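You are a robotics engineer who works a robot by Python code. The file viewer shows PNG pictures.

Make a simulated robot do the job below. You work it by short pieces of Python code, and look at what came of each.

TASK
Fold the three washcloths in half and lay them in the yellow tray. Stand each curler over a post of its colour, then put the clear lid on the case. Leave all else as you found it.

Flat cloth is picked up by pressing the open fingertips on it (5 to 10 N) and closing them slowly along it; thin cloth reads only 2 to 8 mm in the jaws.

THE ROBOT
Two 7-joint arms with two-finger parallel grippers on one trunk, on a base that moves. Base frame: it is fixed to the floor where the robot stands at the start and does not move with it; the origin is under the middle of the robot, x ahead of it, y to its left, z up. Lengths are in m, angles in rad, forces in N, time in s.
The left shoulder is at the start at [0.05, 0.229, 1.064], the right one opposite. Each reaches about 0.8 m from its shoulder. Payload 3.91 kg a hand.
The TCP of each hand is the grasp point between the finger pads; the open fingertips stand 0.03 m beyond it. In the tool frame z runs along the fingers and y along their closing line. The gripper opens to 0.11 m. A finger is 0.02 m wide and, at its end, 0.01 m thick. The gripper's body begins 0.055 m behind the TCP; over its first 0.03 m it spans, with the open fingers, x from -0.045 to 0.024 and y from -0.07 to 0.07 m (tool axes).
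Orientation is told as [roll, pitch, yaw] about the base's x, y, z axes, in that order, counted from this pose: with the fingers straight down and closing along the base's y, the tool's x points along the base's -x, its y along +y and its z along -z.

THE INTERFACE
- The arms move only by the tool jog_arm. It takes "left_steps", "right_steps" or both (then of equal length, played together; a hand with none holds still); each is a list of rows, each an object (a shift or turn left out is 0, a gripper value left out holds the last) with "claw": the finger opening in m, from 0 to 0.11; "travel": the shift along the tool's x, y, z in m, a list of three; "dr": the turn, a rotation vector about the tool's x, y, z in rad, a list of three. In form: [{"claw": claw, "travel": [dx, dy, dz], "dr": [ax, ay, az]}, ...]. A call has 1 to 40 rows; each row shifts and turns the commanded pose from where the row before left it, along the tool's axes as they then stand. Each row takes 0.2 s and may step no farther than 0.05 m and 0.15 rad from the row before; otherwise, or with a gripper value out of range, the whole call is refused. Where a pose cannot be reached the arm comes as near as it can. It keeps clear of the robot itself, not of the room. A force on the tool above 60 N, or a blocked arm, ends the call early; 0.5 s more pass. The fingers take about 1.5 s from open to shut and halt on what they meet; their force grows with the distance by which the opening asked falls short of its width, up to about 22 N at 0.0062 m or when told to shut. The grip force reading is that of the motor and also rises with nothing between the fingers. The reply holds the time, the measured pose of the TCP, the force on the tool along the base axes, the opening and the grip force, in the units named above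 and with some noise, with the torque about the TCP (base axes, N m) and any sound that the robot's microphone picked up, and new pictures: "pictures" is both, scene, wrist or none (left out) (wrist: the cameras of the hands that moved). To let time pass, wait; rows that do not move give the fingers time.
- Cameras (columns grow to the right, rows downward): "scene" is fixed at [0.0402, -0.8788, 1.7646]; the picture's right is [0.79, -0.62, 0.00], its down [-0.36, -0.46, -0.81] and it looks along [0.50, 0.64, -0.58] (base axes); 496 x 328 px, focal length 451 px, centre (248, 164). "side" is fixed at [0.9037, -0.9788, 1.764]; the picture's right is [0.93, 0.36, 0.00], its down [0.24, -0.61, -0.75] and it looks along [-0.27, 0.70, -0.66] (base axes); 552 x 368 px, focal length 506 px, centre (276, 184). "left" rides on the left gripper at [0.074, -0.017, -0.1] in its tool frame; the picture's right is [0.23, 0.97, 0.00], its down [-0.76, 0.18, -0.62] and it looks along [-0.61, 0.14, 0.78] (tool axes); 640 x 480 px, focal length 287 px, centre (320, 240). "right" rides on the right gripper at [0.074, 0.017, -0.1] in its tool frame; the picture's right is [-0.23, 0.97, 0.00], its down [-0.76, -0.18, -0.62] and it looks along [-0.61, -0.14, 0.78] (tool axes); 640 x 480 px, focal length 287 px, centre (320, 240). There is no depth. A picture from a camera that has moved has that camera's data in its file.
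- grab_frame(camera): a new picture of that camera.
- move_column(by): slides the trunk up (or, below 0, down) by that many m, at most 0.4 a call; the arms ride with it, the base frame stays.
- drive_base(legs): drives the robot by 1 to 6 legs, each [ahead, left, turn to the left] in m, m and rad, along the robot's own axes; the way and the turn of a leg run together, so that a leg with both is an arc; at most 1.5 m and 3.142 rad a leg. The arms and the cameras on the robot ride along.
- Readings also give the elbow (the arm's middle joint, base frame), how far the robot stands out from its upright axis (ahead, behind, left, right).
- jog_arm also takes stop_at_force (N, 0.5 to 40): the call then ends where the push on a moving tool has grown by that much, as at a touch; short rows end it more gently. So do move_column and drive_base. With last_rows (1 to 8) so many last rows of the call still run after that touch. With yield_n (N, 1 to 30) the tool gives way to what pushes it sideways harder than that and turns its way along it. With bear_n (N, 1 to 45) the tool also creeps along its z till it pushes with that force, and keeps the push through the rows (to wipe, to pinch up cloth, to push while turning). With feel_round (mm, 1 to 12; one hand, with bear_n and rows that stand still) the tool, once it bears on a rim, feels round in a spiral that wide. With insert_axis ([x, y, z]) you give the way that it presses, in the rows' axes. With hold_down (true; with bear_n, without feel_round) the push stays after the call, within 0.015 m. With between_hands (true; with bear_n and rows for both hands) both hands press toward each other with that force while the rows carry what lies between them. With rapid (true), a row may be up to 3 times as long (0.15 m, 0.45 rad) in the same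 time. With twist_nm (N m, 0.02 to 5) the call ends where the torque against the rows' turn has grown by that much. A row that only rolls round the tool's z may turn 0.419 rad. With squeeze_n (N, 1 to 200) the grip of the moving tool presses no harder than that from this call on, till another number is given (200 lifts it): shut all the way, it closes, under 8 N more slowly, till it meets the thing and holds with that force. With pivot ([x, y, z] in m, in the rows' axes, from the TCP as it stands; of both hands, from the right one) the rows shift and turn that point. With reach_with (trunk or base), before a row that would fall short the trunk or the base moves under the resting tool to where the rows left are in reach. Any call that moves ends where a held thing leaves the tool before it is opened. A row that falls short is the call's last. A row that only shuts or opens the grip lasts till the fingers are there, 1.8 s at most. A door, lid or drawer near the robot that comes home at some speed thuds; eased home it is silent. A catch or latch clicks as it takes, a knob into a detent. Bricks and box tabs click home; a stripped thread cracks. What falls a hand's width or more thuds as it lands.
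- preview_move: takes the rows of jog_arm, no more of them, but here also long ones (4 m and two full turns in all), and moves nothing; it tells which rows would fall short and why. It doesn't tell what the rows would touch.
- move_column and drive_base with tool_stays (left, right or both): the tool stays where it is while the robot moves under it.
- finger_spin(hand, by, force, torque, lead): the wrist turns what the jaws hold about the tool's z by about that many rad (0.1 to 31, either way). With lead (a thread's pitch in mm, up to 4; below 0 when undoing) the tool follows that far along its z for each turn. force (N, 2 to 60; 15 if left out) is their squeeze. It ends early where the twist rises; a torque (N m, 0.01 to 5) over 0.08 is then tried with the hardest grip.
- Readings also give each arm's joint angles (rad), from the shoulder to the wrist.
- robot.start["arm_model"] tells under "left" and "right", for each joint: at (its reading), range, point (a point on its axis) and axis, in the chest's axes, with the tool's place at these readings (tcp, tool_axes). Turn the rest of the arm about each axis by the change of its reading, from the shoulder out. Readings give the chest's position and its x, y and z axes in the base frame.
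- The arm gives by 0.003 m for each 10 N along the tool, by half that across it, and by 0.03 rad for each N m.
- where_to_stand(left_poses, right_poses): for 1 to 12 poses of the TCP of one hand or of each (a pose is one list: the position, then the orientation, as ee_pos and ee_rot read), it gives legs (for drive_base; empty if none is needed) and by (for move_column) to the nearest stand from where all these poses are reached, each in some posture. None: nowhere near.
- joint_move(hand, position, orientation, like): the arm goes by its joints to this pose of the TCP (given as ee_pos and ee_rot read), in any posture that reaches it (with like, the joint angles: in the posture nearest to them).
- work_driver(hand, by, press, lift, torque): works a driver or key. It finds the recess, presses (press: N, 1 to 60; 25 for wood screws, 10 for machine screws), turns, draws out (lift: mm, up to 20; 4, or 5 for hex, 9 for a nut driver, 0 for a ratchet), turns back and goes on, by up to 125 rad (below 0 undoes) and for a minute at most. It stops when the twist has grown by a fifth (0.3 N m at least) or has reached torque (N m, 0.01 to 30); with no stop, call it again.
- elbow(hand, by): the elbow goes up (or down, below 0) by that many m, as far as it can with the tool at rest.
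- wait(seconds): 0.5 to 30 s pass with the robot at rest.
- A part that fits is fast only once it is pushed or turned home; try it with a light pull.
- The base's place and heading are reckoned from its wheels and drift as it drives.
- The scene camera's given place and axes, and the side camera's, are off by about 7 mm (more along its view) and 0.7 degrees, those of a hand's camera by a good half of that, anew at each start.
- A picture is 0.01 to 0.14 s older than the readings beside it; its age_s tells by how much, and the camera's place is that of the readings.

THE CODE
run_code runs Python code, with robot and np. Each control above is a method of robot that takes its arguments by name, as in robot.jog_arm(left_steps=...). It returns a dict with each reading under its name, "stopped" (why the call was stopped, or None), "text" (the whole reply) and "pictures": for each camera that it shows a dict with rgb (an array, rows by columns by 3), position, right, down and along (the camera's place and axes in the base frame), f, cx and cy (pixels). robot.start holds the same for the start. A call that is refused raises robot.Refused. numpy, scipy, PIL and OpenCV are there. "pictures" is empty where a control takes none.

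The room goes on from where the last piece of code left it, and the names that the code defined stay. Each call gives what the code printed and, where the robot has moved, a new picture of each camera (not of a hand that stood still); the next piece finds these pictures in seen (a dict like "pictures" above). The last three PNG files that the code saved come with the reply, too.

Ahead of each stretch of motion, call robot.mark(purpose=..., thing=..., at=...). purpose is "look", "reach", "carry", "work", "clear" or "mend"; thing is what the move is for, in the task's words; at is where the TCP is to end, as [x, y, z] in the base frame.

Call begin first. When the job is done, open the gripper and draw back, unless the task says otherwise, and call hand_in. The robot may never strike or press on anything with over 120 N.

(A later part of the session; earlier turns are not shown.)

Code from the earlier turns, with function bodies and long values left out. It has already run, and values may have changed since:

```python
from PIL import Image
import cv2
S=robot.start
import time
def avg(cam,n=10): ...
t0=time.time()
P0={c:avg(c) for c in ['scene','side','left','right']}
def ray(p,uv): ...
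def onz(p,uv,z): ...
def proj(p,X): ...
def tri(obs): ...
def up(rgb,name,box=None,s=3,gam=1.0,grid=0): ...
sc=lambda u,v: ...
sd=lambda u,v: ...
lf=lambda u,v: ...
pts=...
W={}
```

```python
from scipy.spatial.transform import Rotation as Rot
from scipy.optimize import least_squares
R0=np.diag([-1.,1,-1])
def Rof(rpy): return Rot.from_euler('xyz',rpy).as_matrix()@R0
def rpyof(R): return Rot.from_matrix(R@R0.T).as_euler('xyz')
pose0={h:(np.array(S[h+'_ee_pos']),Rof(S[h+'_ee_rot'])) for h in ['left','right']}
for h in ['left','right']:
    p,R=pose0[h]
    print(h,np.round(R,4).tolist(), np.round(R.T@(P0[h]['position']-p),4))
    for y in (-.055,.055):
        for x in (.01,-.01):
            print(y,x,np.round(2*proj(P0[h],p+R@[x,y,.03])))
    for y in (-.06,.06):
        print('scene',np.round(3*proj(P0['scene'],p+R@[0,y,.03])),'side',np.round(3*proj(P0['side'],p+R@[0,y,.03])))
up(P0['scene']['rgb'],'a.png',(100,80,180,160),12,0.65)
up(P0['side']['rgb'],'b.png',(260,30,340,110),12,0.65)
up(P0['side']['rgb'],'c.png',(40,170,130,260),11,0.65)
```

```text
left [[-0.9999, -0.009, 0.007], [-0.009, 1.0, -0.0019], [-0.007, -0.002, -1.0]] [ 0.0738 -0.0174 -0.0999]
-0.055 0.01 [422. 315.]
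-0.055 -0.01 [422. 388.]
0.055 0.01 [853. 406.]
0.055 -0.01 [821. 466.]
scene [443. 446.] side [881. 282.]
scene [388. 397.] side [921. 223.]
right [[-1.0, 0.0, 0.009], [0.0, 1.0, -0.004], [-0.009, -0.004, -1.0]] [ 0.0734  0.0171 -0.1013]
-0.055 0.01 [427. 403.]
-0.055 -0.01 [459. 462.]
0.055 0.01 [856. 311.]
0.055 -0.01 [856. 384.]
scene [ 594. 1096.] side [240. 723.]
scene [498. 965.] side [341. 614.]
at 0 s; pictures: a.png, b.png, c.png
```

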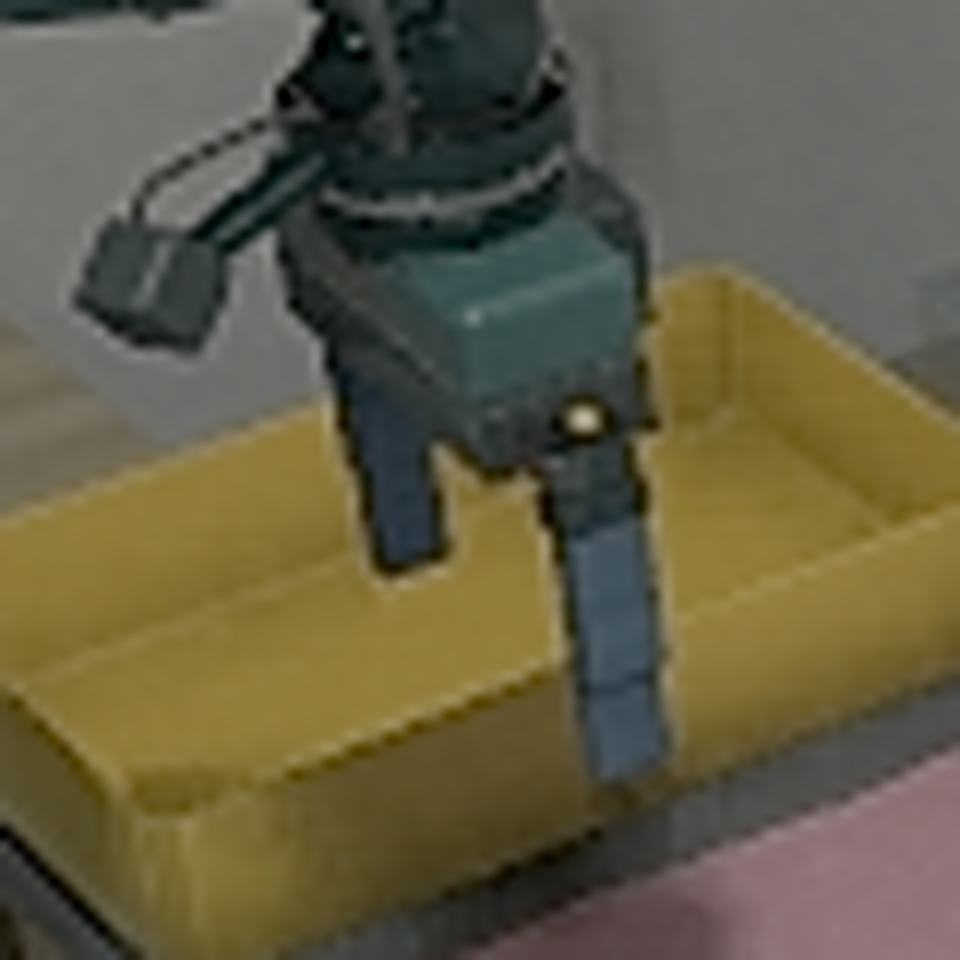

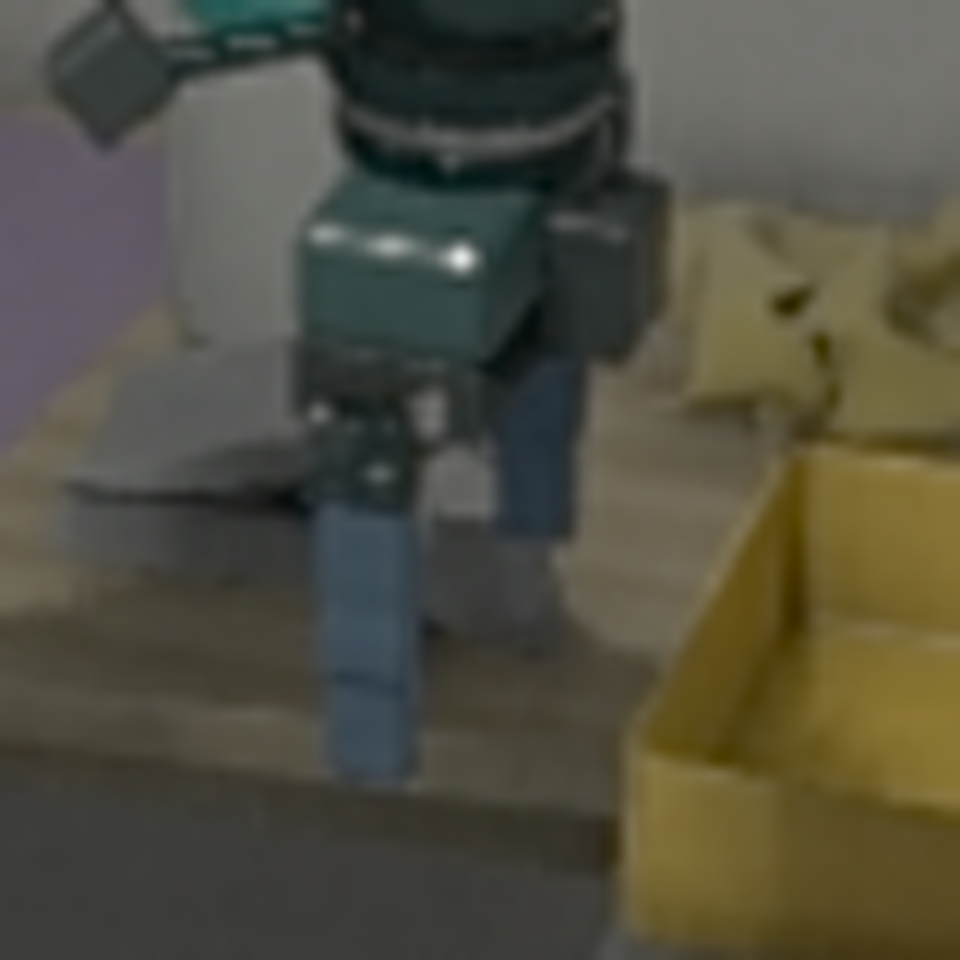

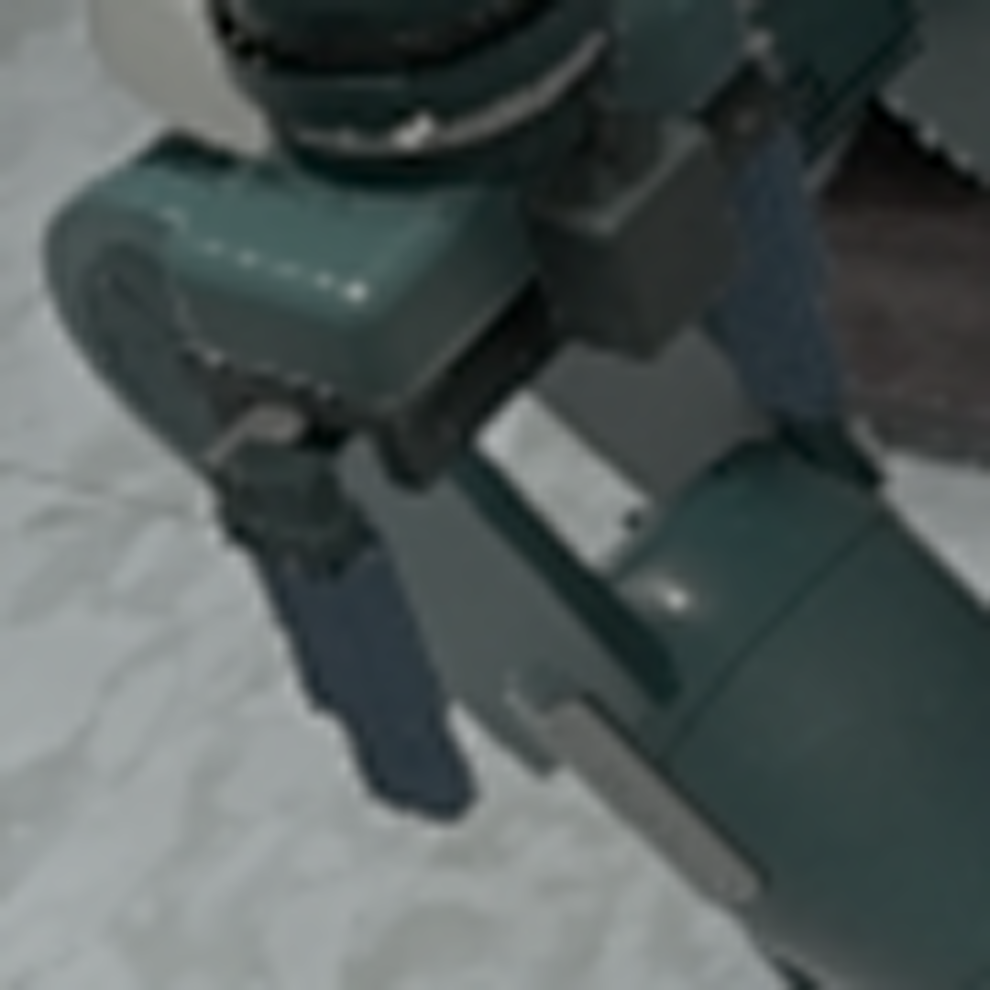

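```python
CAMS=['scene','side','left','right']
def corr(p,c,off=None):
    # c: 6 (rotvec, shift) in camera axes
    M=np.stack([p['right'],p['down'],p['along']],1)
    U,_,Vt=np.linalg.svd(M);M=U@Vt
    M2=M@Rot.from_rotvec(c[:3]).as_matrix()
    q=dict(p);q['right'],q['down'],q['along']=M2.T
    q['position']=np.array(p['position'])+M@c[3:6]+(0 if off is None else off)
    return q
rt=lambda u,v:np.array([u/2,v/2])
obs=[]
for k,(a,b,c) in pts.items():
    s=1.0 if k.startswith(('tray','PP','PO','PG','bar','case')) else 0.4
    obs+= [('scene',k,a,s),('side',k,b,s)]
    if c is not None: obs.append(('left',k,c,0.7))
obs+=[('right','whNR',rt(775,571),.8),('right','blueNR',rt(1194,483),.8),('right','tabNR',rt(729,547),1.5)]
s3=lambda u,v:np.array([u/3,v/3])
extra={'rackTL':(s3(789,101),s3(1447,124)),'rackBR':(s3(1041,262),s3(1412,438)),'rackTR':(s3(1048,208),s3(1431,370)),'hook1':(s3(803,165),s3(1333,191)),'hook2':(s3(914,218),s3(1314,299)),'hook1b':(s3(851,159),s3(1430,217)),'hook2b':(s3(962,207),s3(1422,326)),'woodFR':(s3(287,311),s3(1166,171))}
for k,(a,b) in extra.items():
    obs+=[('scene',k,a,1.5),('side',k,b,1.5)]; W[k]=tri([(P0['scene'],a),(P0['side'],b)])[0]
names=list(W.keys())
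clothc=[n for n in names if n[:2] in('pi','bl','wh')]
curl=['o1','o2','o3','p1','p2','p3','g1','g2','g3','g4']
toolobs=[('left',[.0095,-.055,.03],lf(421,324)),('left',[-.0095,-.055,.03],lf(423,386)),('left',[.0095,.055,.03],lf(839,416)),('left',[-.0095,.055,.03],lf(812,466)),
 ('right',[.0095,-.055,.03],rt(432,412)),('right',[-.0095,-.055,.03],rt(463,470)),('right',[.0095,.055,.03],rt(890,316)),('right',[-.0095,.055,.03],rt(888,386))]
screws={'left':[lf(267,587),lf(463,614),lf(869,671),lf(1012,691)],'right':[rt(213,750),rt(388,727),rt(898,662),rt(1150,630)]}
fixobs=[('scene','left',[0,-.063,.03],np.array([100+634/12,80+775/12])),('scene','left',[0,.055,.03],np.array([100+414/12,80+568/12])),
('side','left',[0,-.063,.03],np.array([260+372/12,30+782/12])),('side','left',[0,.055,.03],np.array([260+533/12,30+540/12])),('side','right',[0,-.063,.03],np.array([40+412/11,170+812/11]))]
def unpack(x):
    C={c:x[6*i:6*i+6] for i,c in enumerate(CAMS)}
    off={'left':x[24:27],'right':x[27:30]}
    zc,zt=x[30:32]; sp=x[32:36]; fw=x[36:39]
    X={n:x[39+3*i:42+3*i] for i,n in enumerate(names)}
    return C,off,zc,zt,sp,fw,X
def res(x,verbose=False):
    C,off,zc,zt,sp,fw,X=unpack(x)
    Q={c:corr(P0[c],C[c],off.get(c)) for c in CAMS}
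    r=[]
    for c,k,uv,s in obs:
        e=proj(Q[c],X[k])-uv; r+=list(e/s)
        if verbose and np.abs(e).max()>1: print(c,k,np.round(e,1))
    for h,t,uv in toolobs:
        p,R=pose0[h]; t=np.array(t)+[np.sign(t[0])*fw[0],np.sign(t[1])*fw[1],fw[2]]
        e=proj(Q[h],p+off[h]+R@t)-uv; r+=list(e/1.0)
        if verbose: print(h,np.round(t,4),np.round(e,1))
    for h in screws:
        p,R=pose0[h]
        for y,uv in zip([-sp[2],-sp[3],sp[3],sp[2]],screws[h]):
            e=proj(Q[h],p+off[h]+R@[sp[0],y,sp[1]])-uv; r+=list(e/0.7)
            if verbose: print(h,'screw',np.round(e,1))
    for c,h,t,uv in fixobs:
        p,R=pose0[h]; e=proj(Q[c],p+off[h]+R@t)-uv; r+=list(e/0.7)
        if verbose: print(c,h,np.round(e,1))
    for c in CAMS:
        k=1 if c in('scene','side') else 0.55
        r+=list(C[c][:3]/(k*0.009))+list(C[c][3:]/(k*np.array([.005,.005,.009])))
    for h in off: r+=list(off[h]/0.0025)
    r+=[(X[n][2]-zc)/0.001 for n in clothc]+[(X[n][2]-zt)/0.001 for n in curl]
    r+=list(fw/np.array([.001,.0005,.001]))+[(sp[0]-0.024)/0.002]
    return np.array(r)
x0=np.concatenate([np.zeros(30),[.8,.86],[.024,-.06,.04,.02],np.zeros(3)]+[W[n] for n in names])
sol=least_squares(res,x0,x_scale=0.01,loss='soft_l1')
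res(sol.x,True)
C,off,zc,zt,sp,fw,X=unpack(sol.x)
for c in CAMS: print(c,np.round(np.degrees(C[c][:3]),2),np.round(C[c][3:]*1000,1))
print(off,zc,zt,sp,fw)
for n in names: print(n,np.round(X[n],3))
```

```text
left [ 0.0091 -0.0552  0.0297] [0.5 1.2]
left [-0.0091 -0.0552  0.0297] [-0.6  2.2]
left [0.0091 0.0552 0.0297] [-0.2 -1.2]
left [-0.0091  0.0552  0.0297] [-0.3 -0.2]
right [ 0.0091 -0.0552  0.0297] [-0.1 -0.1]
right [-0.0091 -0.0552  0.0297] [-0.5 -0.8]
right [0.0091 0.0552 0.0297] [ 0.2 -0.2]
right [-0.0091  0.0552  0.0297] [-0.2  0. ]
left screw [0.2 0. ]
left screw [-0.3  0.1]
left screw [-0.1 -0.1]
left screw [ 0.4 -0.1]
right screw [-0.1  0.1]
right screw [0.3 0.3]
right screw [ 0. -0.]
right screw [-0.2 -0.2]
scene left [-0.  -0.5]
scene left [0.3 0.5]
side left [-0.1 -0.2]
side left [-0.4  0.5]
side right [ 0.5 -0.8]
scene [-0.68 -0.62 -0.08] [-2.8 -0.1 10.6]
side [ 0.02 -0.17  0.35] [ 7.3  0.  -1.1]
left [0.16 0.24 0.08] [ 1.   0.1 -5.4]
right [-0.    0.01 -0.03] [-4.2 -2.5  8.5]
{'left': array([-0.00208614, -0.00028518, -0.00128653]), 'right': array([ 0.00086772, -0.00079019,  0.0016561 ])} 0.7885854519278667 0.8469045132621799 [ 0.02341171 -0.06364602  0.04446443  0.02440511] [-0.00041454  0.00020297 -0.00031953]
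pinkNL [0.492 0.451 0.788]
pinkFL [0.743 0.464 0.789]
pinkFR [0.755 0.216 0.788]
pinkNR [0.505 0.205 0.789]
blueNL [0.512 0.181 0.788]
blueFL [0.763 0.178 0.788]
blueFR [ 0.763 -0.071  0.789]
blueNR [ 0.513 -0.068  0.788]
whNL [ 0.517 -0.108  0.789]
whFL [ 0.769 -0.093  0.79 ]
whFR [ 0.785 -0.341  0.789]
whNR [ 0.535 -0.355  0.789]
tabNR [ 0.509 -0.387  0.781]
o1 [0.772 0.452 0.847]
o2 [0.789 0.393 0.847]
o3 [0.783 0.343 0.847]
p1 [0.797 0.287 0.847]
g1 [0.849 0.293 0.847]
g2 [ 0.905 -0.116  0.847]
p2 [ 0.804 -0.194  0.847]
g3 [ 0.87  -0.255  0.847]
g4 [ 0.838 -0.322  0.847]
p3 [ 0.932 -0.255  0.847]
knob [0.873 0.48  0.889]
PP1 [0.84  0.207 0.866]
PO2 [ 0.85  -0.009  0.867]
PO3 [ 0.906 -0.006  0.867]
PG1 [0.896 0.209 0.867]
caseNRb [ 0.822 -0.046  0.789]
caseNRt [ 0.82  -0.046  0.81 ]
trayNRt [0.47  0.495 0.85 ]
trayFRt [0.786 0.518 0.842]
trayFLt [0.771 0.693 0.85 ]
trayNLt [0.462 0.679 0.85 ]
barend [ 0.928 -0.292  1.078]
rackTL [0.955 0.243 1.231]
rackBR [ 0.973 -0.115  1.176]
rackTR [ 0.972 -0.116  1.23 ]
hook1 [0.885 0.134 1.213]
hook2 [ 0.893 -0.023  1.21 ]
hook1b [0.958 0.143 1.199]
hook2b [ 0.966 -0.014  1.199]
woodFR [0.626 1.104 0.717]
at 0 s; pictures: none, as the robot has not moved
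```

```python
C0={c:C[c].copy() for c in CAMS}; X0={k:v.copy() for k,v in X.items()}
Q={c:corr(P0[c],C0[c],off.get(c)) for c in CAMS}
def T(*a):
    Xx,r=tri([(Q[c],uv) for c,uv in a]); return np.round(Xx,3),r
print('shelf top FR',T(('scene',s3(403,742)),('left',lf(810,121))))
print('shelf top BR',T(('scene',s3(320,640)),('left',lf(1022,170))))
print('shelf foot',T(('right',rt(1205,78)),('left',lf(762,88))), onz(Q['left'],lf(762,88),0))
for uv in [(520,232),(935,298)]: print('wood front',onz(Q['side'],s3(*uv),.717))
print('wood front',onz(Q['scene'],s3(80,545),.717),onz(Q['scene'],s3(295,462),.717))
print('table edge',[np.round(onz(Q['left'],lf(*uv),.786),3) for uv in [(0,22),(300,85),(700,168),(1000,232)]])
print('table corners',onz(Q['scene'],s3(277,425),.786),onz(Q['scene'],s3(1186,700),.786),onz(Q['scene'],s3(840,968),.786),onz(Q['scene'],s3(577,308),.786))
print('leg foot',onz(Q['right'],rt(700,250),0),onz(Q['scene'],s3(435,757),0),onz(Q['right'],rt(1235,325),0))
# knees: on plane y=+-0.13
def ony(p,uv,y):
    o,d=ray(p,uv); return o+d*(y-o[1])/d[1]
for y in (-.12,-.17): print('R knee',ony(Q['side'],s3(450,868),y),ony(Q['side'],s3(530,835),y+.05),'toe',onz(Q['side'],s3(467,1000),0.02))
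for y in (.06,.1): print('L knee',ony(Q['side'],s3(585,692),y),ony(Q['side'],s3(652,652),y+.05),'toe',onz(Q['side'],s3(563,850),0.02))
print('chest front',ony(Q['side'],s3(466,330),0),ony(Q['side'],s3(405,400),0))
up(P0['scene']['rgb'],'a.png',(85,90,195,170),12,0.65)
up(P0['side']['rgb'],'b.png',(305,60,460,170),9,0.65)
```

```text
shelf top FR (array([0.456, 0.449, 0.385]), [array([ 0.4, -0.1]), array([ 0.5, -0.7])])
shelf top BR (array([0.445, 0.709, 0.392]), [array([-0.4, -0. ]), array([-0.7,  0.5])])
shelf foot (array([0.454, 0.456, 0.005]), [array([ 0.1, -0.2]), array([-0.1,  0.1])]) [0.45368569 0.45746113 0.        ]
wood front [-0.17438595  0.61506346  0.717     ]
wood front [0.41803715 0.65427273 0.717     ]
wood front [0.18520788 0.68051779 0.717     ] [0.46812517 0.68847268 0.717     ]
table edge [array([ 0.492, -0.067,  0.786]), array([0.485, 0.073, 0.786]), array([0.472, 0.287, 0.786]), array([0.462, 0.472, 0.786])]
table corners [0.45486609 0.68091169 0.786     ] [ 0.98257719 -0.36602392  0.786     ] [ 0.5067544 -0.387056   0.786    ] [0.93391229 0.7109419  0.786     ]
leg foot [ 0.53588811 -0.35077987  0.        ] [ 5.98197847e-01  7.52359905e-01 -2.22044605e-16] [0.92261948 0.67176745 0.        ]
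R knee [ 0.09162096 -0.12        0.31796234] [ 0.17636025 -0.07        0.35863076] toe [ 0.05782162 -0.11887205  0.02      ]
R knee [ 0.1394202  -0.17        0.40237814] [ 0.21685244 -0.12        0.43615048] toe [ 0.05782162 -0.11887205  0.02      ]
L knee [0.19393625 0.06       0.47782457] [0.26019707 0.11       0.52063052] toe [0.05705162 0.14171516 0.02      ]
L knee [0.16628173 0.1        0.42818175] [0.23625317 0.15       0.47484665] toe [0.05705162 0.14171516 0.02      ]
chest front [0.16997895 0.         1.00645498] [ 8.23418384e-02 -1.11022302e-16  9.06144491e-01]
at 0 s; pictures: a.png, b.png
```

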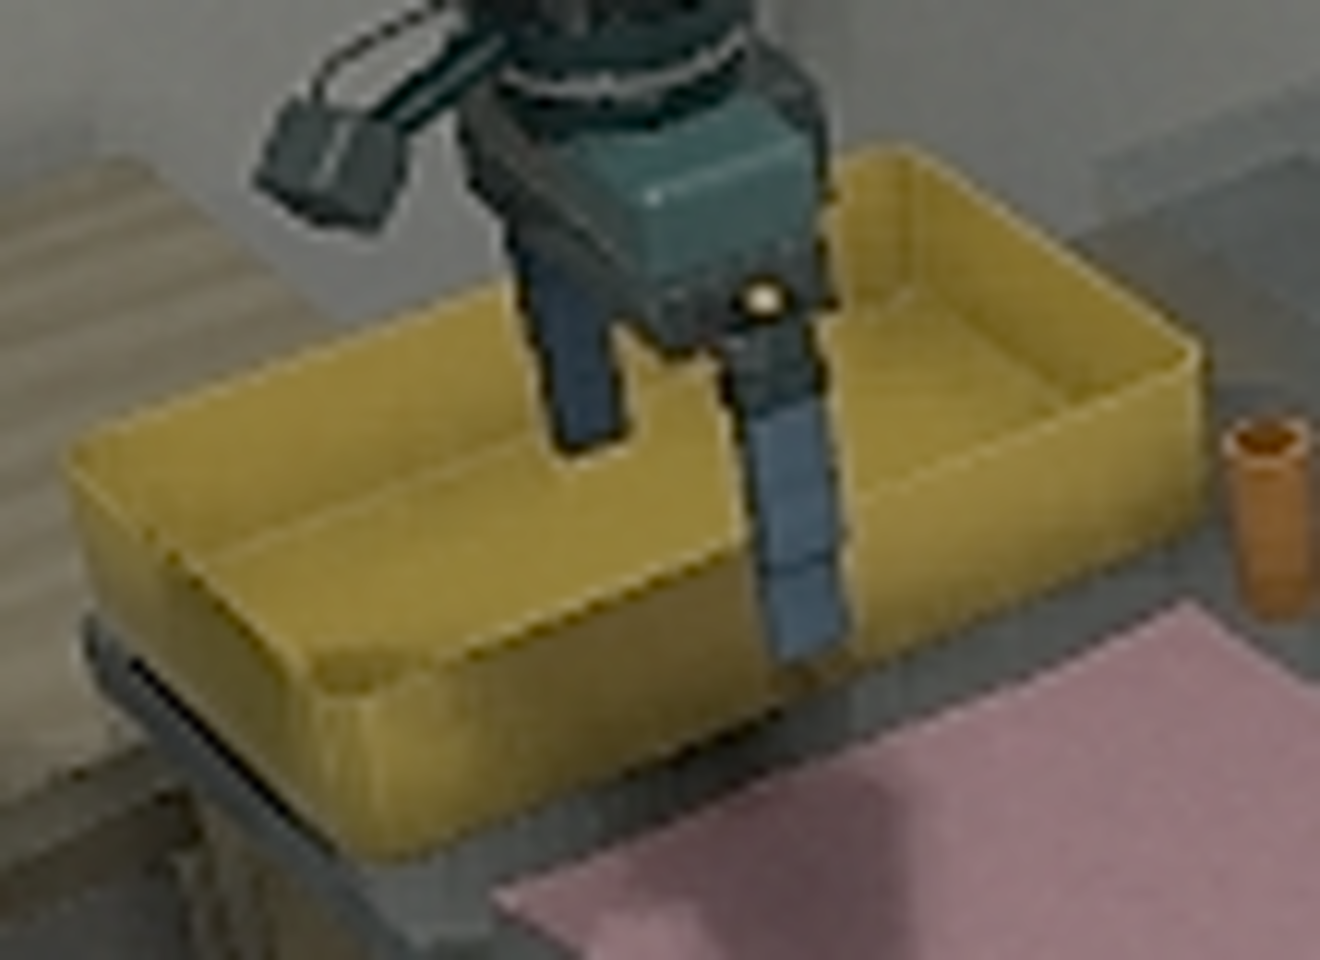

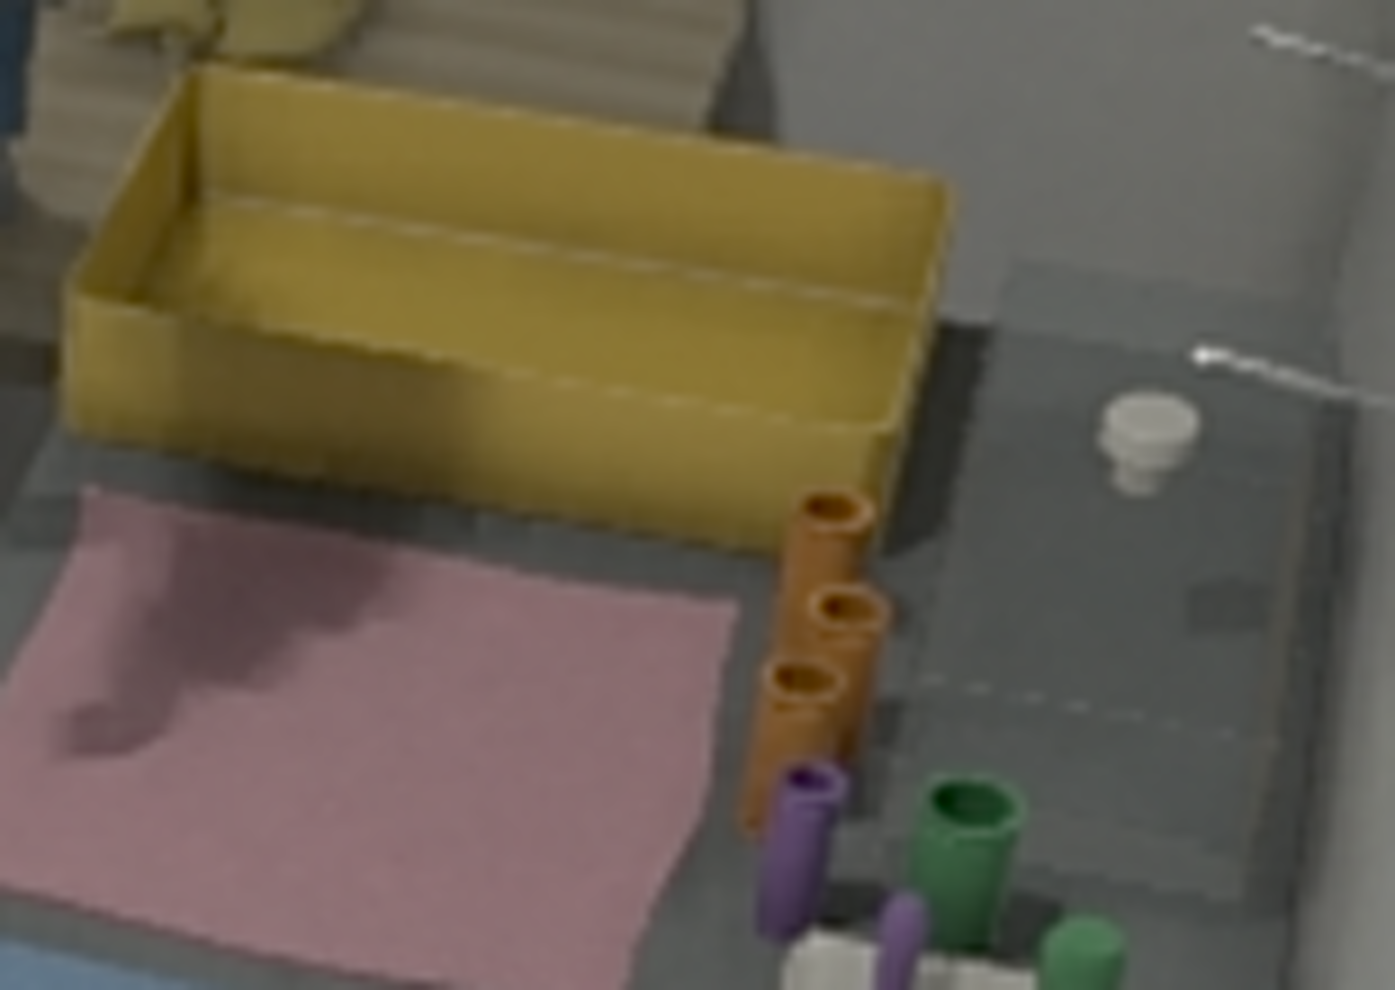

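```python
AM=S['arm_model']
def fk(h,q):
    m=AM[h]; R=np.eye(3); t=np.zeros(3); pts_=[];ax=[]
    for i in range(7):
        a=np.array(m['axis'][i],float);a/=np.linalg.norm(a);p=np.array(m['point'][i])
        pts_.append(R@p+t);ax.append(R@a)
        Ri=Rot.from_rotvec(a*(q[i]-m['at'][i])).as_matrix()
        t=R@(p-Ri@p)+t; R=R@Ri
    return R@np.array(m['tcp'])+t, R@np.array(m['tool_axes']).T, np.array(pts_),np.array(ax)
def Rz(a): return Rot.from_euler('z',a).as_matrix()
def Rax(ax,a): ax=np.array(ax,float); return Rot.from_rotvec(ax/np.linalg.norm(ax)*a).as_matrix()
def ik(h,p,R,base,q0=None,cz=1.064):
    B=Rz(base[2]); o=np.array([base[0],base[1],cz]); pc=B.T@(np.array(p)-o); Rc=B.T@R
    lo,hi=np.array(AM[h]['range']).T
    q0=np.array(AM[h]['at']) if q0 is None else q0
    def f(q):
        t,Rt,pp,_=fk(h,q)
        return np.concatenate([(t-pc)*10,Rot.from_matrix(Rt@Rc.T).as_rotvec()*2,0.01*(q-q0)])
    s=least_squares(f,np.clip(q0,lo+.01,hi-.01),bounds=(lo,hi))
    t,Rt,pp,_=fk(h,s.x)
    return s.x,np.linalg.norm(t-pc),B@pp[3]+o,B@pp[5]+o
d2r=np.pi/180
def Ryaw(a): return Rz(a*d2r)@R0
# tray rim corners
tc=[onz(Q['scene'],np.array([85+u/12,90+v/12]),.848) for u,v in [(55,455),(335,712),(1215,358),(900,135)]]
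td=[onz(Q['side'],np.array([305+u/9,60+v/9]),.848) for u,v in [(190,62),(62,297),(893,433),(955,178)]]
print(np.round(tc,3),np.round(td,3))
print('left cam rim',[np.round(onz(Q['left'],lf(*uv),.848),3) for uv in [(1062,303),(940,490),(1050,655),(1275,445),(1085,291),(1275,325)]])
def show(tag,base,pl,pr,R):
    for h,p in(('left',pl),('right',pr)):
        q0=np.array(AM[h]['at']);q0[6]=-0.5 if h=='left' else 1.5
        q,e,el,wr=ik(h,p,R,base,q0); print(tag,h,np.round(q,2),round(e,4),np.round(el,2),np.round(wr,2))
show('white',(0.19,0,0),(.646,-.134,.82),(.657,-.314,.82),Ryaw(93.5))
show('whiteup',(0.19,0,0),(.62,-.1,1.02),(.63,-.28,1.02),Ryaw(93.5))
B=(0.225,0.10,62*d2r)
show('blue',(0.225,0.10,10*d2r),(.638,.145,.82),(.638,-.035,.82),Ryaw(90))
show('pink',B,(.535,.33,.82),(.715,.338,.82),Ryaw(183))
Rt=Rax([1,0.05,0],30*d2r)@Ryaw(183); print(Rt)
show('trayhigh',B,(.533,.62,1.0),(.713,.63,1.0),Rt)
show('trayfar',B,(.533,.64,.93),(.713,.65,.93),Rt)
show('trayend',B,(.533,.54,.84),(.713,.55,.84),Rt)
g=robot.grab_frame(camera='left'); print(g.keys(), g.get('text'))
print(robot.preview_move(left_steps=[{'travel':[0.02,0,0],'dr':[0,0,-0.5]}]))
```

```text
[[0.458 0.681 0.848]
 [0.468 0.488 0.848]
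 [0.783 0.504 0.848]
 [0.776 0.705 0.848]] [[0.459 0.687 0.848]
 [0.467 0.49  0.848]
 [0.784 0.506 0.848]
 [0.773 0.702 0.848]]
left cam rim [array([0.478, 0.487, 0.848]), array([0.611, 0.496, 0.848]), array([0.758, 0.696, 0.848]), array([0.527, 0.683, 0.848]), array([0.47 , 0.494, 0.848]), array([0.461, 0.61 , 0.848])]
white left [ 1.66 -0.24 -1.91  1.05 -1.31  1.31 -0.26] 0.0 [0.54 0.14 1.08] [ 0.65 -0.13  1.01]
white right [ 0.98  0.96 -0.95  1.72 -1.88  1.73  2.14] 0.0 [ 0.41 -0.47  0.97] [ 0.66 -0.31  1.01]
whiteup left [ 2.05 -0.09 -1.72  1.22 -1.06  1.56 -0.24] 0.0 [0.51 0.18 1.2 ] [ 0.62 -0.1   1.21]
whiteup right [ 1.62  0.95 -1.16  1.76 -1.45  2.01  2.36] 0.0 [ 0.44 -0.47  1.08] [ 0.63 -0.28  1.21]
blue left [ 1.71  0.14 -1.9   1.62 -1.44  1.25 -0.31] 0.0 [0.53 0.41 1.1 ] [0.64 0.14 1.01]
blue right [ 0.91  0.85 -0.97  2.1  -1.91  1.83  2.82] 0.0 [ 0.53 -0.31  0.94] [ 0.64 -0.04  1.01]
pink left [ 1.74 -0.3  -1.91  1.37 -1.32  1.23  0.57] 0.0 [0.28 0.45 1.11] [0.54 0.33 1.01]
pink right [ 0.94  1.05 -0.94  1.83 -1.85  1.71  1.69] 0.0 [0.75 0.04 0.97] [0.72 0.34 1.01]
[[ 0.9986456   0.0456456  -0.02496881]
 [ 0.05201462 -0.86482248  0.49937617]
 [ 0.00120074 -0.49999856 -0.8660254 ]]
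trayhigh left [ 1.98 -0.18 -1.98  0.86 -1.48  1.46 -0.05] 0.0 [0.24 0.46 1.18] [0.54 0.53 1.16]
trayhigh right [ 1.55  0.37 -1.06  0.83 -1.86  1.4   1.43] 0.0 [0.67 0.25 1.07] [0.72 0.53 1.16]
trayfar left [ 1.85 -0.18 -2.04  0.84 -1.55  1.35 -0.02] 0.0 [0.25 0.48 1.14] [0.54 0.55 1.09]
trayfar right [ 1.46  0.31 -1.09  0.73 -1.88  1.27  1.38] 0.0 [0.66 0.27 1.04] [0.72 0.55 1.09]
trayend left [ 1.75 -0.21 -2.04  1.16 -1.71  1.35  0.38] 0.0 [0.26 0.48 1.11] [0.54 0.45 1.  ]
trayend right [ 1.1   0.66 -0.99  1.36 -2.    1.23  1.58] 0.0 [0.72 0.16 0.96] [0.72 0.46 1.  ]
dict_keys(['stopped', 'text', 'taken', 'pictures']) taken
{'stopped': None, 'text': 'every row is in reach', 'every row is in reach': '', 'pictures': {}}
at 0 s; pictures: scene, side
```

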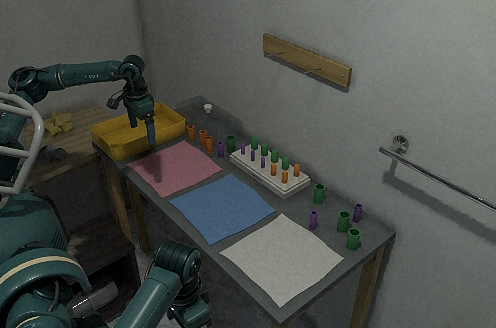

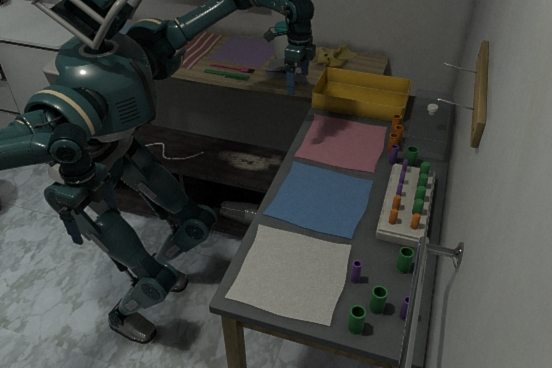

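```python
def topview(p,z,xr=(0.42,1.0),yr=(-0.42,0.74),res=0.001):
    xs=np.arange(xr[1],xr[0],-res)-res/2; ys=np.arange(yr[1],yr[0],-res)-res/2
    Xg,Yg=np.meshgrid(xs,ys,indexing='ij')
    V=np.stack([Xg,Yg,np.full_like(Xg,z)],-1)-p['position']
    zz=V@p['along']; u=p['cx']+p['f']*(V@p['right'])/zz-0.5; v=p['cy']+p['f']*(V@p['down'])/zz-0.5
    u[zz<=0]=-10
    return cv2.remap(np.asarray(p['rgb'],np.float32),u.astype(np.float32),v.astype(np.float32),cv2.INTER_CUBIC)
def gridtv(im,xr,yr,res,step=0.05,gam=0.75):
    im=(255*(np.clip(im,0,255)/255)**gam).astype(np.uint8).copy()
    ov=im.copy()
    for x in np.arange(np.ceil(xr[0]/step)*step,xr[1],step):
        v=int(round((xr[1]-x)/res)); cv2.line(ov,(0,v),(im.shape[1],v),(255,255,255),1); cv2.putText(im,f'{x:.2f}',(2,v-2),0,0.4,(255,255,0),1)
    for y in np.arange(np.ceil(yr[0]/step)*step,yr[1],step):
        u=int(round((yr[1]-y)/res)); cv2.line(ov,(u,0),(u,im.shape[0]),(255,255,255),1); cv2.putText(im,f'{y:.2f}',(u+2,12),0,0.4,(255,255,0),1)
    return cv2.addWeighted(im,0.8,ov,0.2,0)
def tv(p,z,xr=(0.42,1.0),yr=(-0.42,0.74),res=0.001,step=0.05,gam=0.75): return gridtv(topview(p,z,xr,yr,res),xr,yr,res,step,gam)
Image.fromarray(np.vstack([tv(Q['scene'],.7886),tv(Q['side'],.7886)])).save('a.png')
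Image.fromarray(tv(Q['left'],.7886)).save('b.png')
```

```text
at 0 s; pictures: a.png, b.png
```

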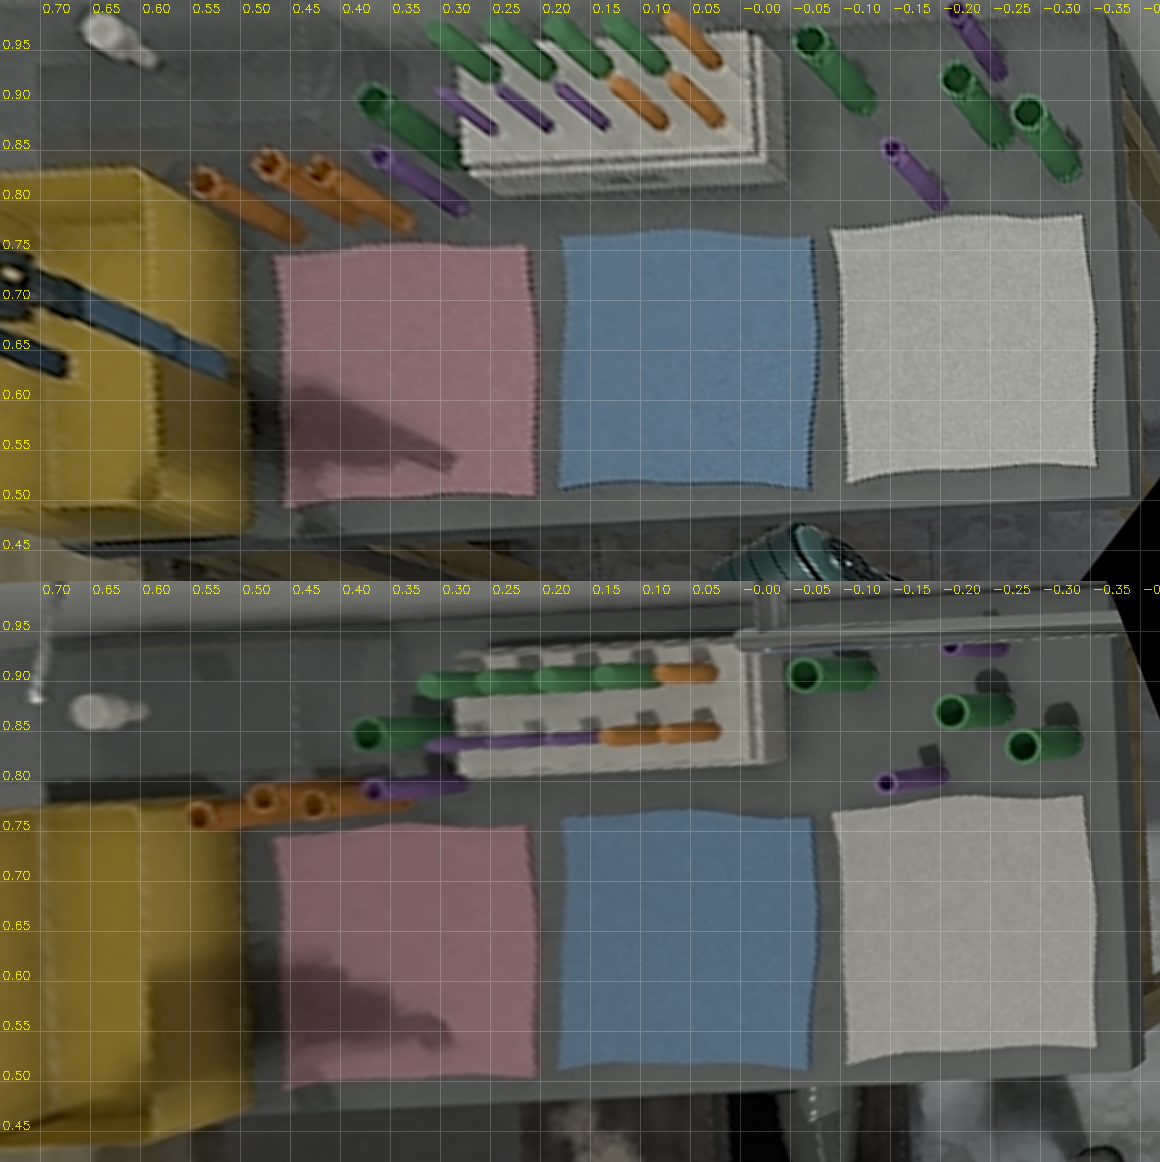

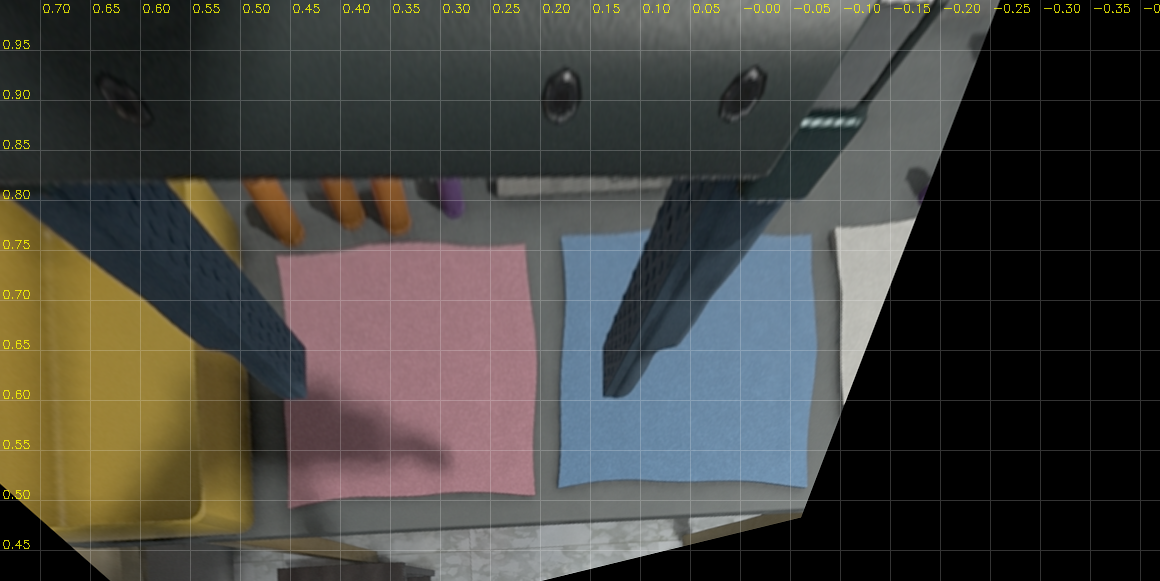

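```python
st=S
HANDS=('left','right')
def pose(h,s=None):
    s=s or st
    return np.array(s[h+'_ee_pos'],float),Rof(s[h+'_ee_rot'])
def rows_from(h,poses,start=None):
    p,R=start or pose(h); rows=[]
    for P in poses:
        q,R2=P[0],P[1]
        r={'travel':[float(v) for v in R.T@(q-p)],'dr':[float(v) for v in Rot.from_matrix(R.T@R2).as_rotvec()]}
        if len(P)>2 and P[2] is not None: r['claw']=float(P[2])
        rows.append(r);p,R=q,R2
    return rows
def brief(s=None):
    s=s or st
    print('t',s['t'],'stopped',s['stopped'],'base',s['robot x, y, heading'],'chest',s['chest position'])
    for h in HANDS:
        print(' ',h,s[h+'_ee_pos'],np.round(np.degrees(s[h+'_ee_rot']),1),'F',s[h+'_contact_force'],'w',s[h+'_gripper_width'],'gf',s[h+'_grip_force'],'q',s[h+'_joint angles'],'el',s[h+'_elbow'])
    known=('left_','right_','t:','trunk travel','robot x','stands out','chest ')
    for l in s['text'].split('\n'):
        if not l.startswith(known): print('  >',l)
def mk(paths): return {h+'_steps':rows_from(h,P) for h,P in paths.items()}
def prev(paths):
    a=mk(paths)
    for k,v in a.items(): print(k,len(v),'max step',round(max(np.linalg.norm(r['travel']) for r in v),4),round(max(np.linalg.norm(r['dr']) for r in v),3))
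    t=robot.preview_move(**a)['text']; print(t); return t.startswith('every row is in reach')
def go(paths,**kw):
    global st
    st=robot.jog_arm(**mk(paths),**kw); brief(); return st
def ease(n,a=0.2):
    # trapezoid timing
    t=(np.arange(n)+0.5)/n; v=np.minimum(1,np.minimum(t,1-t)/a+0.12); s=np.cumsum(v); return s/s[-1]
def bez(P,s):
    P=[np.array(p,float) for p in P]
    while len(P)>1: P=[(1-s)*a+s*b for a,b in zip(P[:-1],P[1:])]
    return P[0]
def slerp(Ra,Rb,s): return Rot.from_rotvec(s*Rot.from_matrix(Rb@Ra.T).as_rotvec()).as_matrix()@Ra
def path(h,ctrl,R1,n,yaw=0,claw=None,start=None,a=0.2,rs=(0,1)):
    p0,Ra=start or pose(h); out=[]
    Rb=Rz(-yaw*d2r)@R1; w0=st[h+'_gripper_width']
    for s in ease(n,a):
        u=np.clip((s-rs[0])/(rs[1]-rs[0]),0,1)
        out.append((bez([p0]+list(ctrl),s),Rz(yaw*d2r*u)@slerp(Ra,Rb,u),claw))
    return out
def pairpts(c,yawdeg,half=0.0925):
    d=Rz(yawdeg*d2r)@np.array([1.,0,0])   # from the right hand to the left hand
    c=np.array(c,float); return {'left':c+half*d,'right':c-half*d}
cw=np.array([.655,-.228,0.]); pw=pairpts(cw+[0,0,.885],93.9)
robot.mark(purpose='reach',thing='white washcloth',at=[float(v) for v in pairpts(cw+[0,0,.819],93.9)['left']])
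st=robot.drive_base(legs=[[0.19,0,0]]); brief()
Rw=Ryaw(93.9)
pa={'left':path('left',[pw['left']+[0,0.02,.10],pw['left']],Rw,38,yaw=93.9,claw=.055,a=0.12),
    'right':path('right',[pw['right']+[-.02,-.06,.08],pw['right']],Rw,38,yaw=-266.1,claw=.055,a=0.12)}
prev(pa)
```

```text
t 1.8 stopped None base [0.1887, 0.0027, 0.003] chest [0.1879, 0.0018, 1.0643]
  left [0.6848, 0.2579, 1.0458] [-0.1 -0.4  0.5] F [0.1, -0.1, 0.0] w 0.1099 gf 0.0 q [2.138, 0.757, -1.876, 1.475, -1.182, 1.702, -2.452] el [0.4409, 0.43, 1.1873]
  right [0.4417, -0.3924, 0.9997] [-0.1 -0.5  0.1] F [0.3, 0.2, -0.7] w 0.1099 gf 0.0 q [0.871, 1.932, -0.513, 2.288, -1.145, 1.696, -2.632] el [0.1729, -0.521, 1.1419]
left_steps 38 max step 0.0205 0.047
right_steps 38 max step 0.011 0.135
every row is in reach
at 2 s; pictures: scene, right, left, side
```

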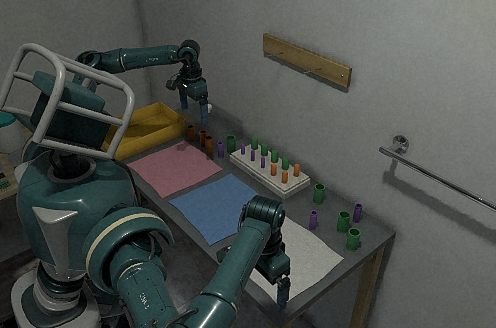

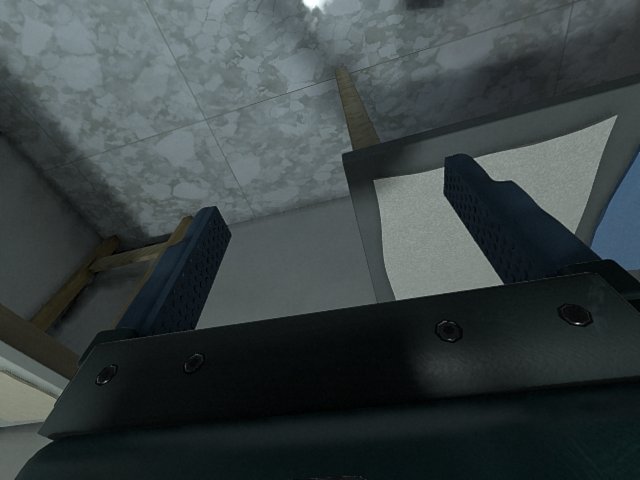

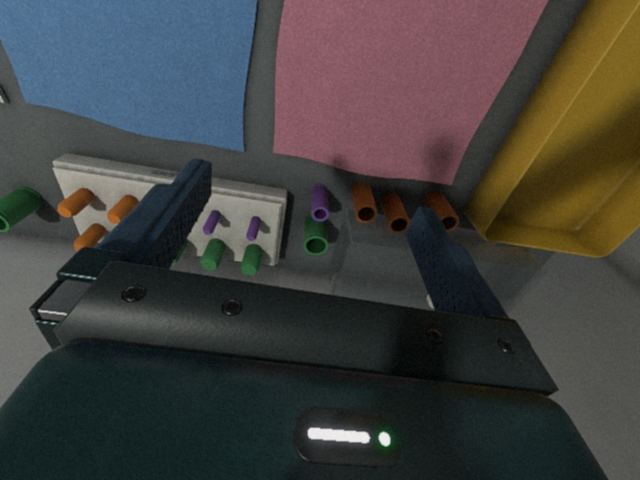

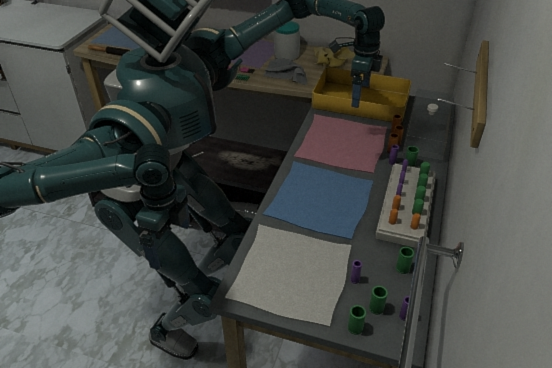

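```python
SN={}
def avg(cam,n=6):
    fs=[robot.grab_frame(camera=cam)['pictures'][cam] for i in range(n)]
    p=dict(fs[-1]); p['rgb']=np.mean([f['rgb'].astype(np.float32) for f in fs],0)
    for k in('position','right','down','along'): p[k]=np.mean([f[k] for f in fs],0)
    return p
def snap(tag,cams=CAMS,n=6):
    SN[tag]={c:avg(c,n) for c in cams}; SN[tag]['st']=st
    return {c:corr(SN[tag][c],C0[c]) for c in cams}
Q1=snap('s1')
go(pa)
Q2=snap('s2')
xr,yr=(0.45,1.0),(-0.42,0.3)
Image.fromarray(np.hstack([tv(Q2['left'],.7886,xr,yr),tv(Q2['right'],.7886,xr,yr)])).save('a.png')
```

```text
t 9.9 stopped None base [0.1894, 0.0045, 0.004] chest [0.1882, 0.0017, 1.0634]
  left [0.6493, -0.1352, 0.8846] [ 0.2  0.1 93.7] F [0.1, 0.1, 0.3] w 0.0548 gf 0.0 q [1.901, -0.293, -2.049, 1.03, -0.977, 1.281, -0.353] el [0.5171, 0.124, 1.149]
  right [0.6615, -0.3198, 0.8845] [ 0.1  0.1 94.1] F [0.1, 0.2, -0.6] w 0.0545 gf 0.0 q [-0.805, 2.393, 0.471, 1.696, -1.03, 1.063, 1.997] el [0.419, -0.432, 1.2122]
  > left joints allow a turn about the tool's z of: [2.618, -1.92]
  > right joints allow a turn about the tool's z of: [1.047, -5.061]
at 10 s; pictures: scene, right, left, side, a.png
```

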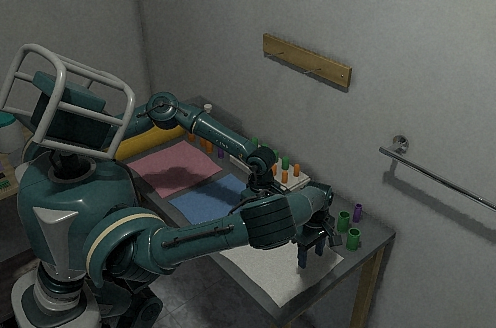

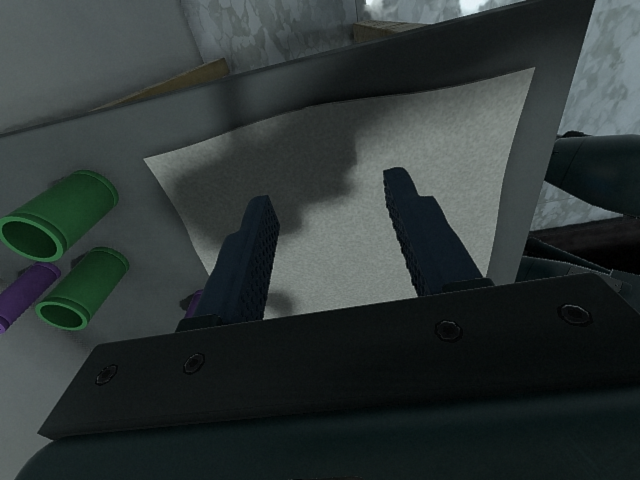

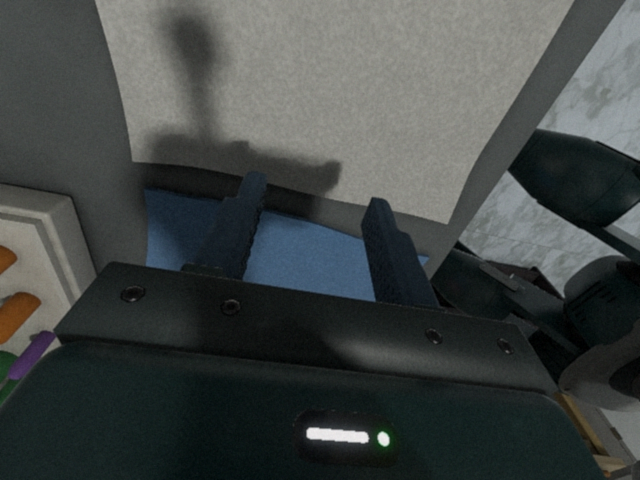

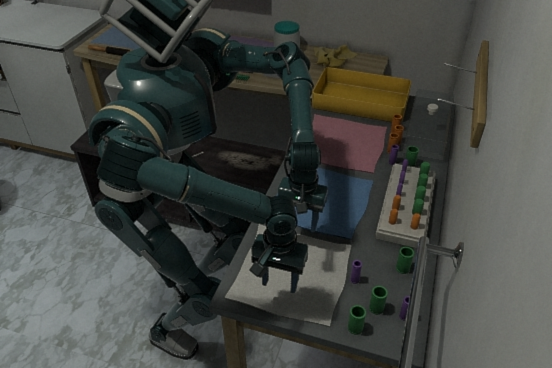

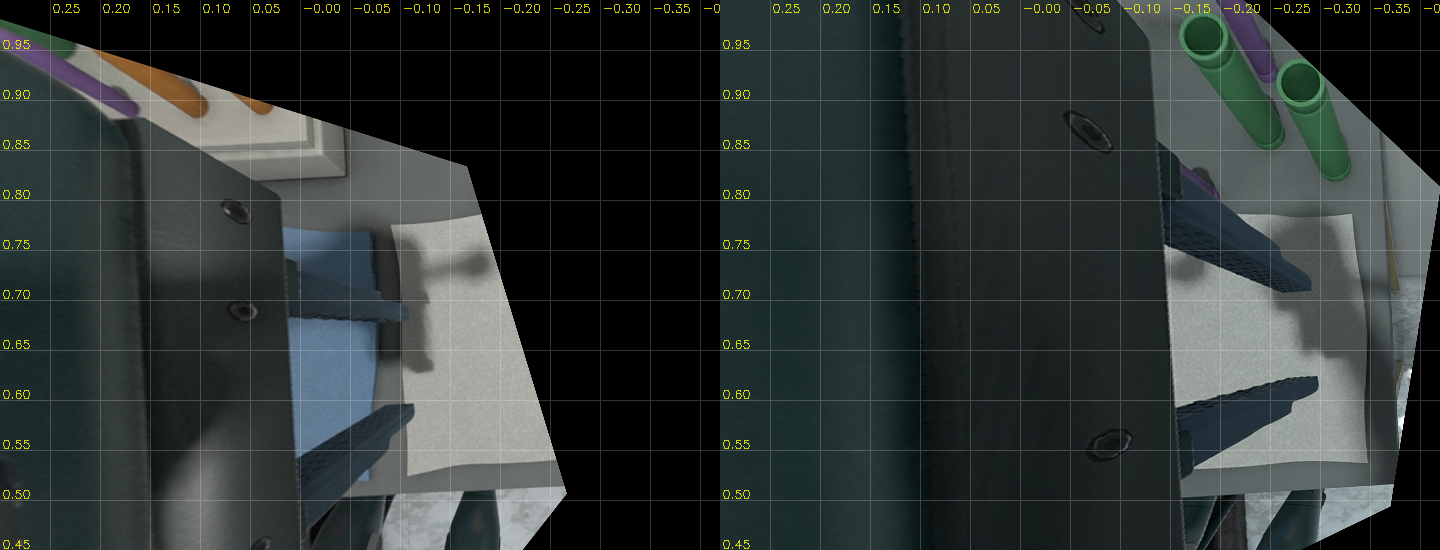

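```python
tg={'left':np.array([.653,-.131,.828]),'right':np.array([.663,-.315,.828])}
go({h:path(h,[tg[h]],Ryaw(93.5),6) for h in HANDS})
z={'travel':[0,0,0]}
st=robot.jog_arm(left_steps=[z]*8,right_steps=[z]*8,bear_n=7); brief()
```

```text
t 11.6 stopped None base [0.1894, 0.0045, 0.004] chest [0.1884, 0.0015, 1.0641]
  left [0.6533, -0.1313, 0.8283] [-0.1 -0.3 93.8] F [-0.2, 0.3, 0.3] w 0.0548 gf 0.0 q [1.758, -0.291, -2.053, 1.011, -1.115, 1.237, -0.326] el [0.5269, 0.1251, 1.1089]
  right [0.6635, -0.3155, 0.8279] [ 0.3  0.  93.6] F [0.1, 0.4, 0.0] w 0.0545 gf 0.1 q [-0.948, 2.417, 0.469, 1.679, -1.084, 0.939, 2.04] el [0.443, -0.4261, 1.1879]
  > left joints allow a turn about the tool's z of: [2.618, -3.491]
  > right joints allow a turn about the tool's z of: [1.047, -5.061]
t 13.4 stopped None base [0.1894, 0.0045, 0.004] chest [0.1875, 0.0019, 1.0641]
  left [0.6535, -0.1316, 0.8178] [-0.4 -0.2 93.8] F [-1.0, 0.5, 7.1] w 0.0548 gf 0.2 q [1.735, -0.298, -2.065, 0.998, -1.129, 1.222, -0.328] el [0.5268, 0.1228, 1.102]
  right [0.6633, -0.3151, 0.8171] [-0.1  0.1 93.5] F [-1.5, -0.7, 6.3] w 0.0545 gf 0.1 q [-0.974, 2.426, 0.464, 1.676, -1.096, 0.908, 2.049] el [0.4469, -0.4239, 1.1839]
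  > left joints allow a turn about the tool's z of: [2.618, -3.316]
  > right joints allow a turn about the tool's z of: [1.047, -5.061]
at 13 s; pictures: scene, right, left, side
```

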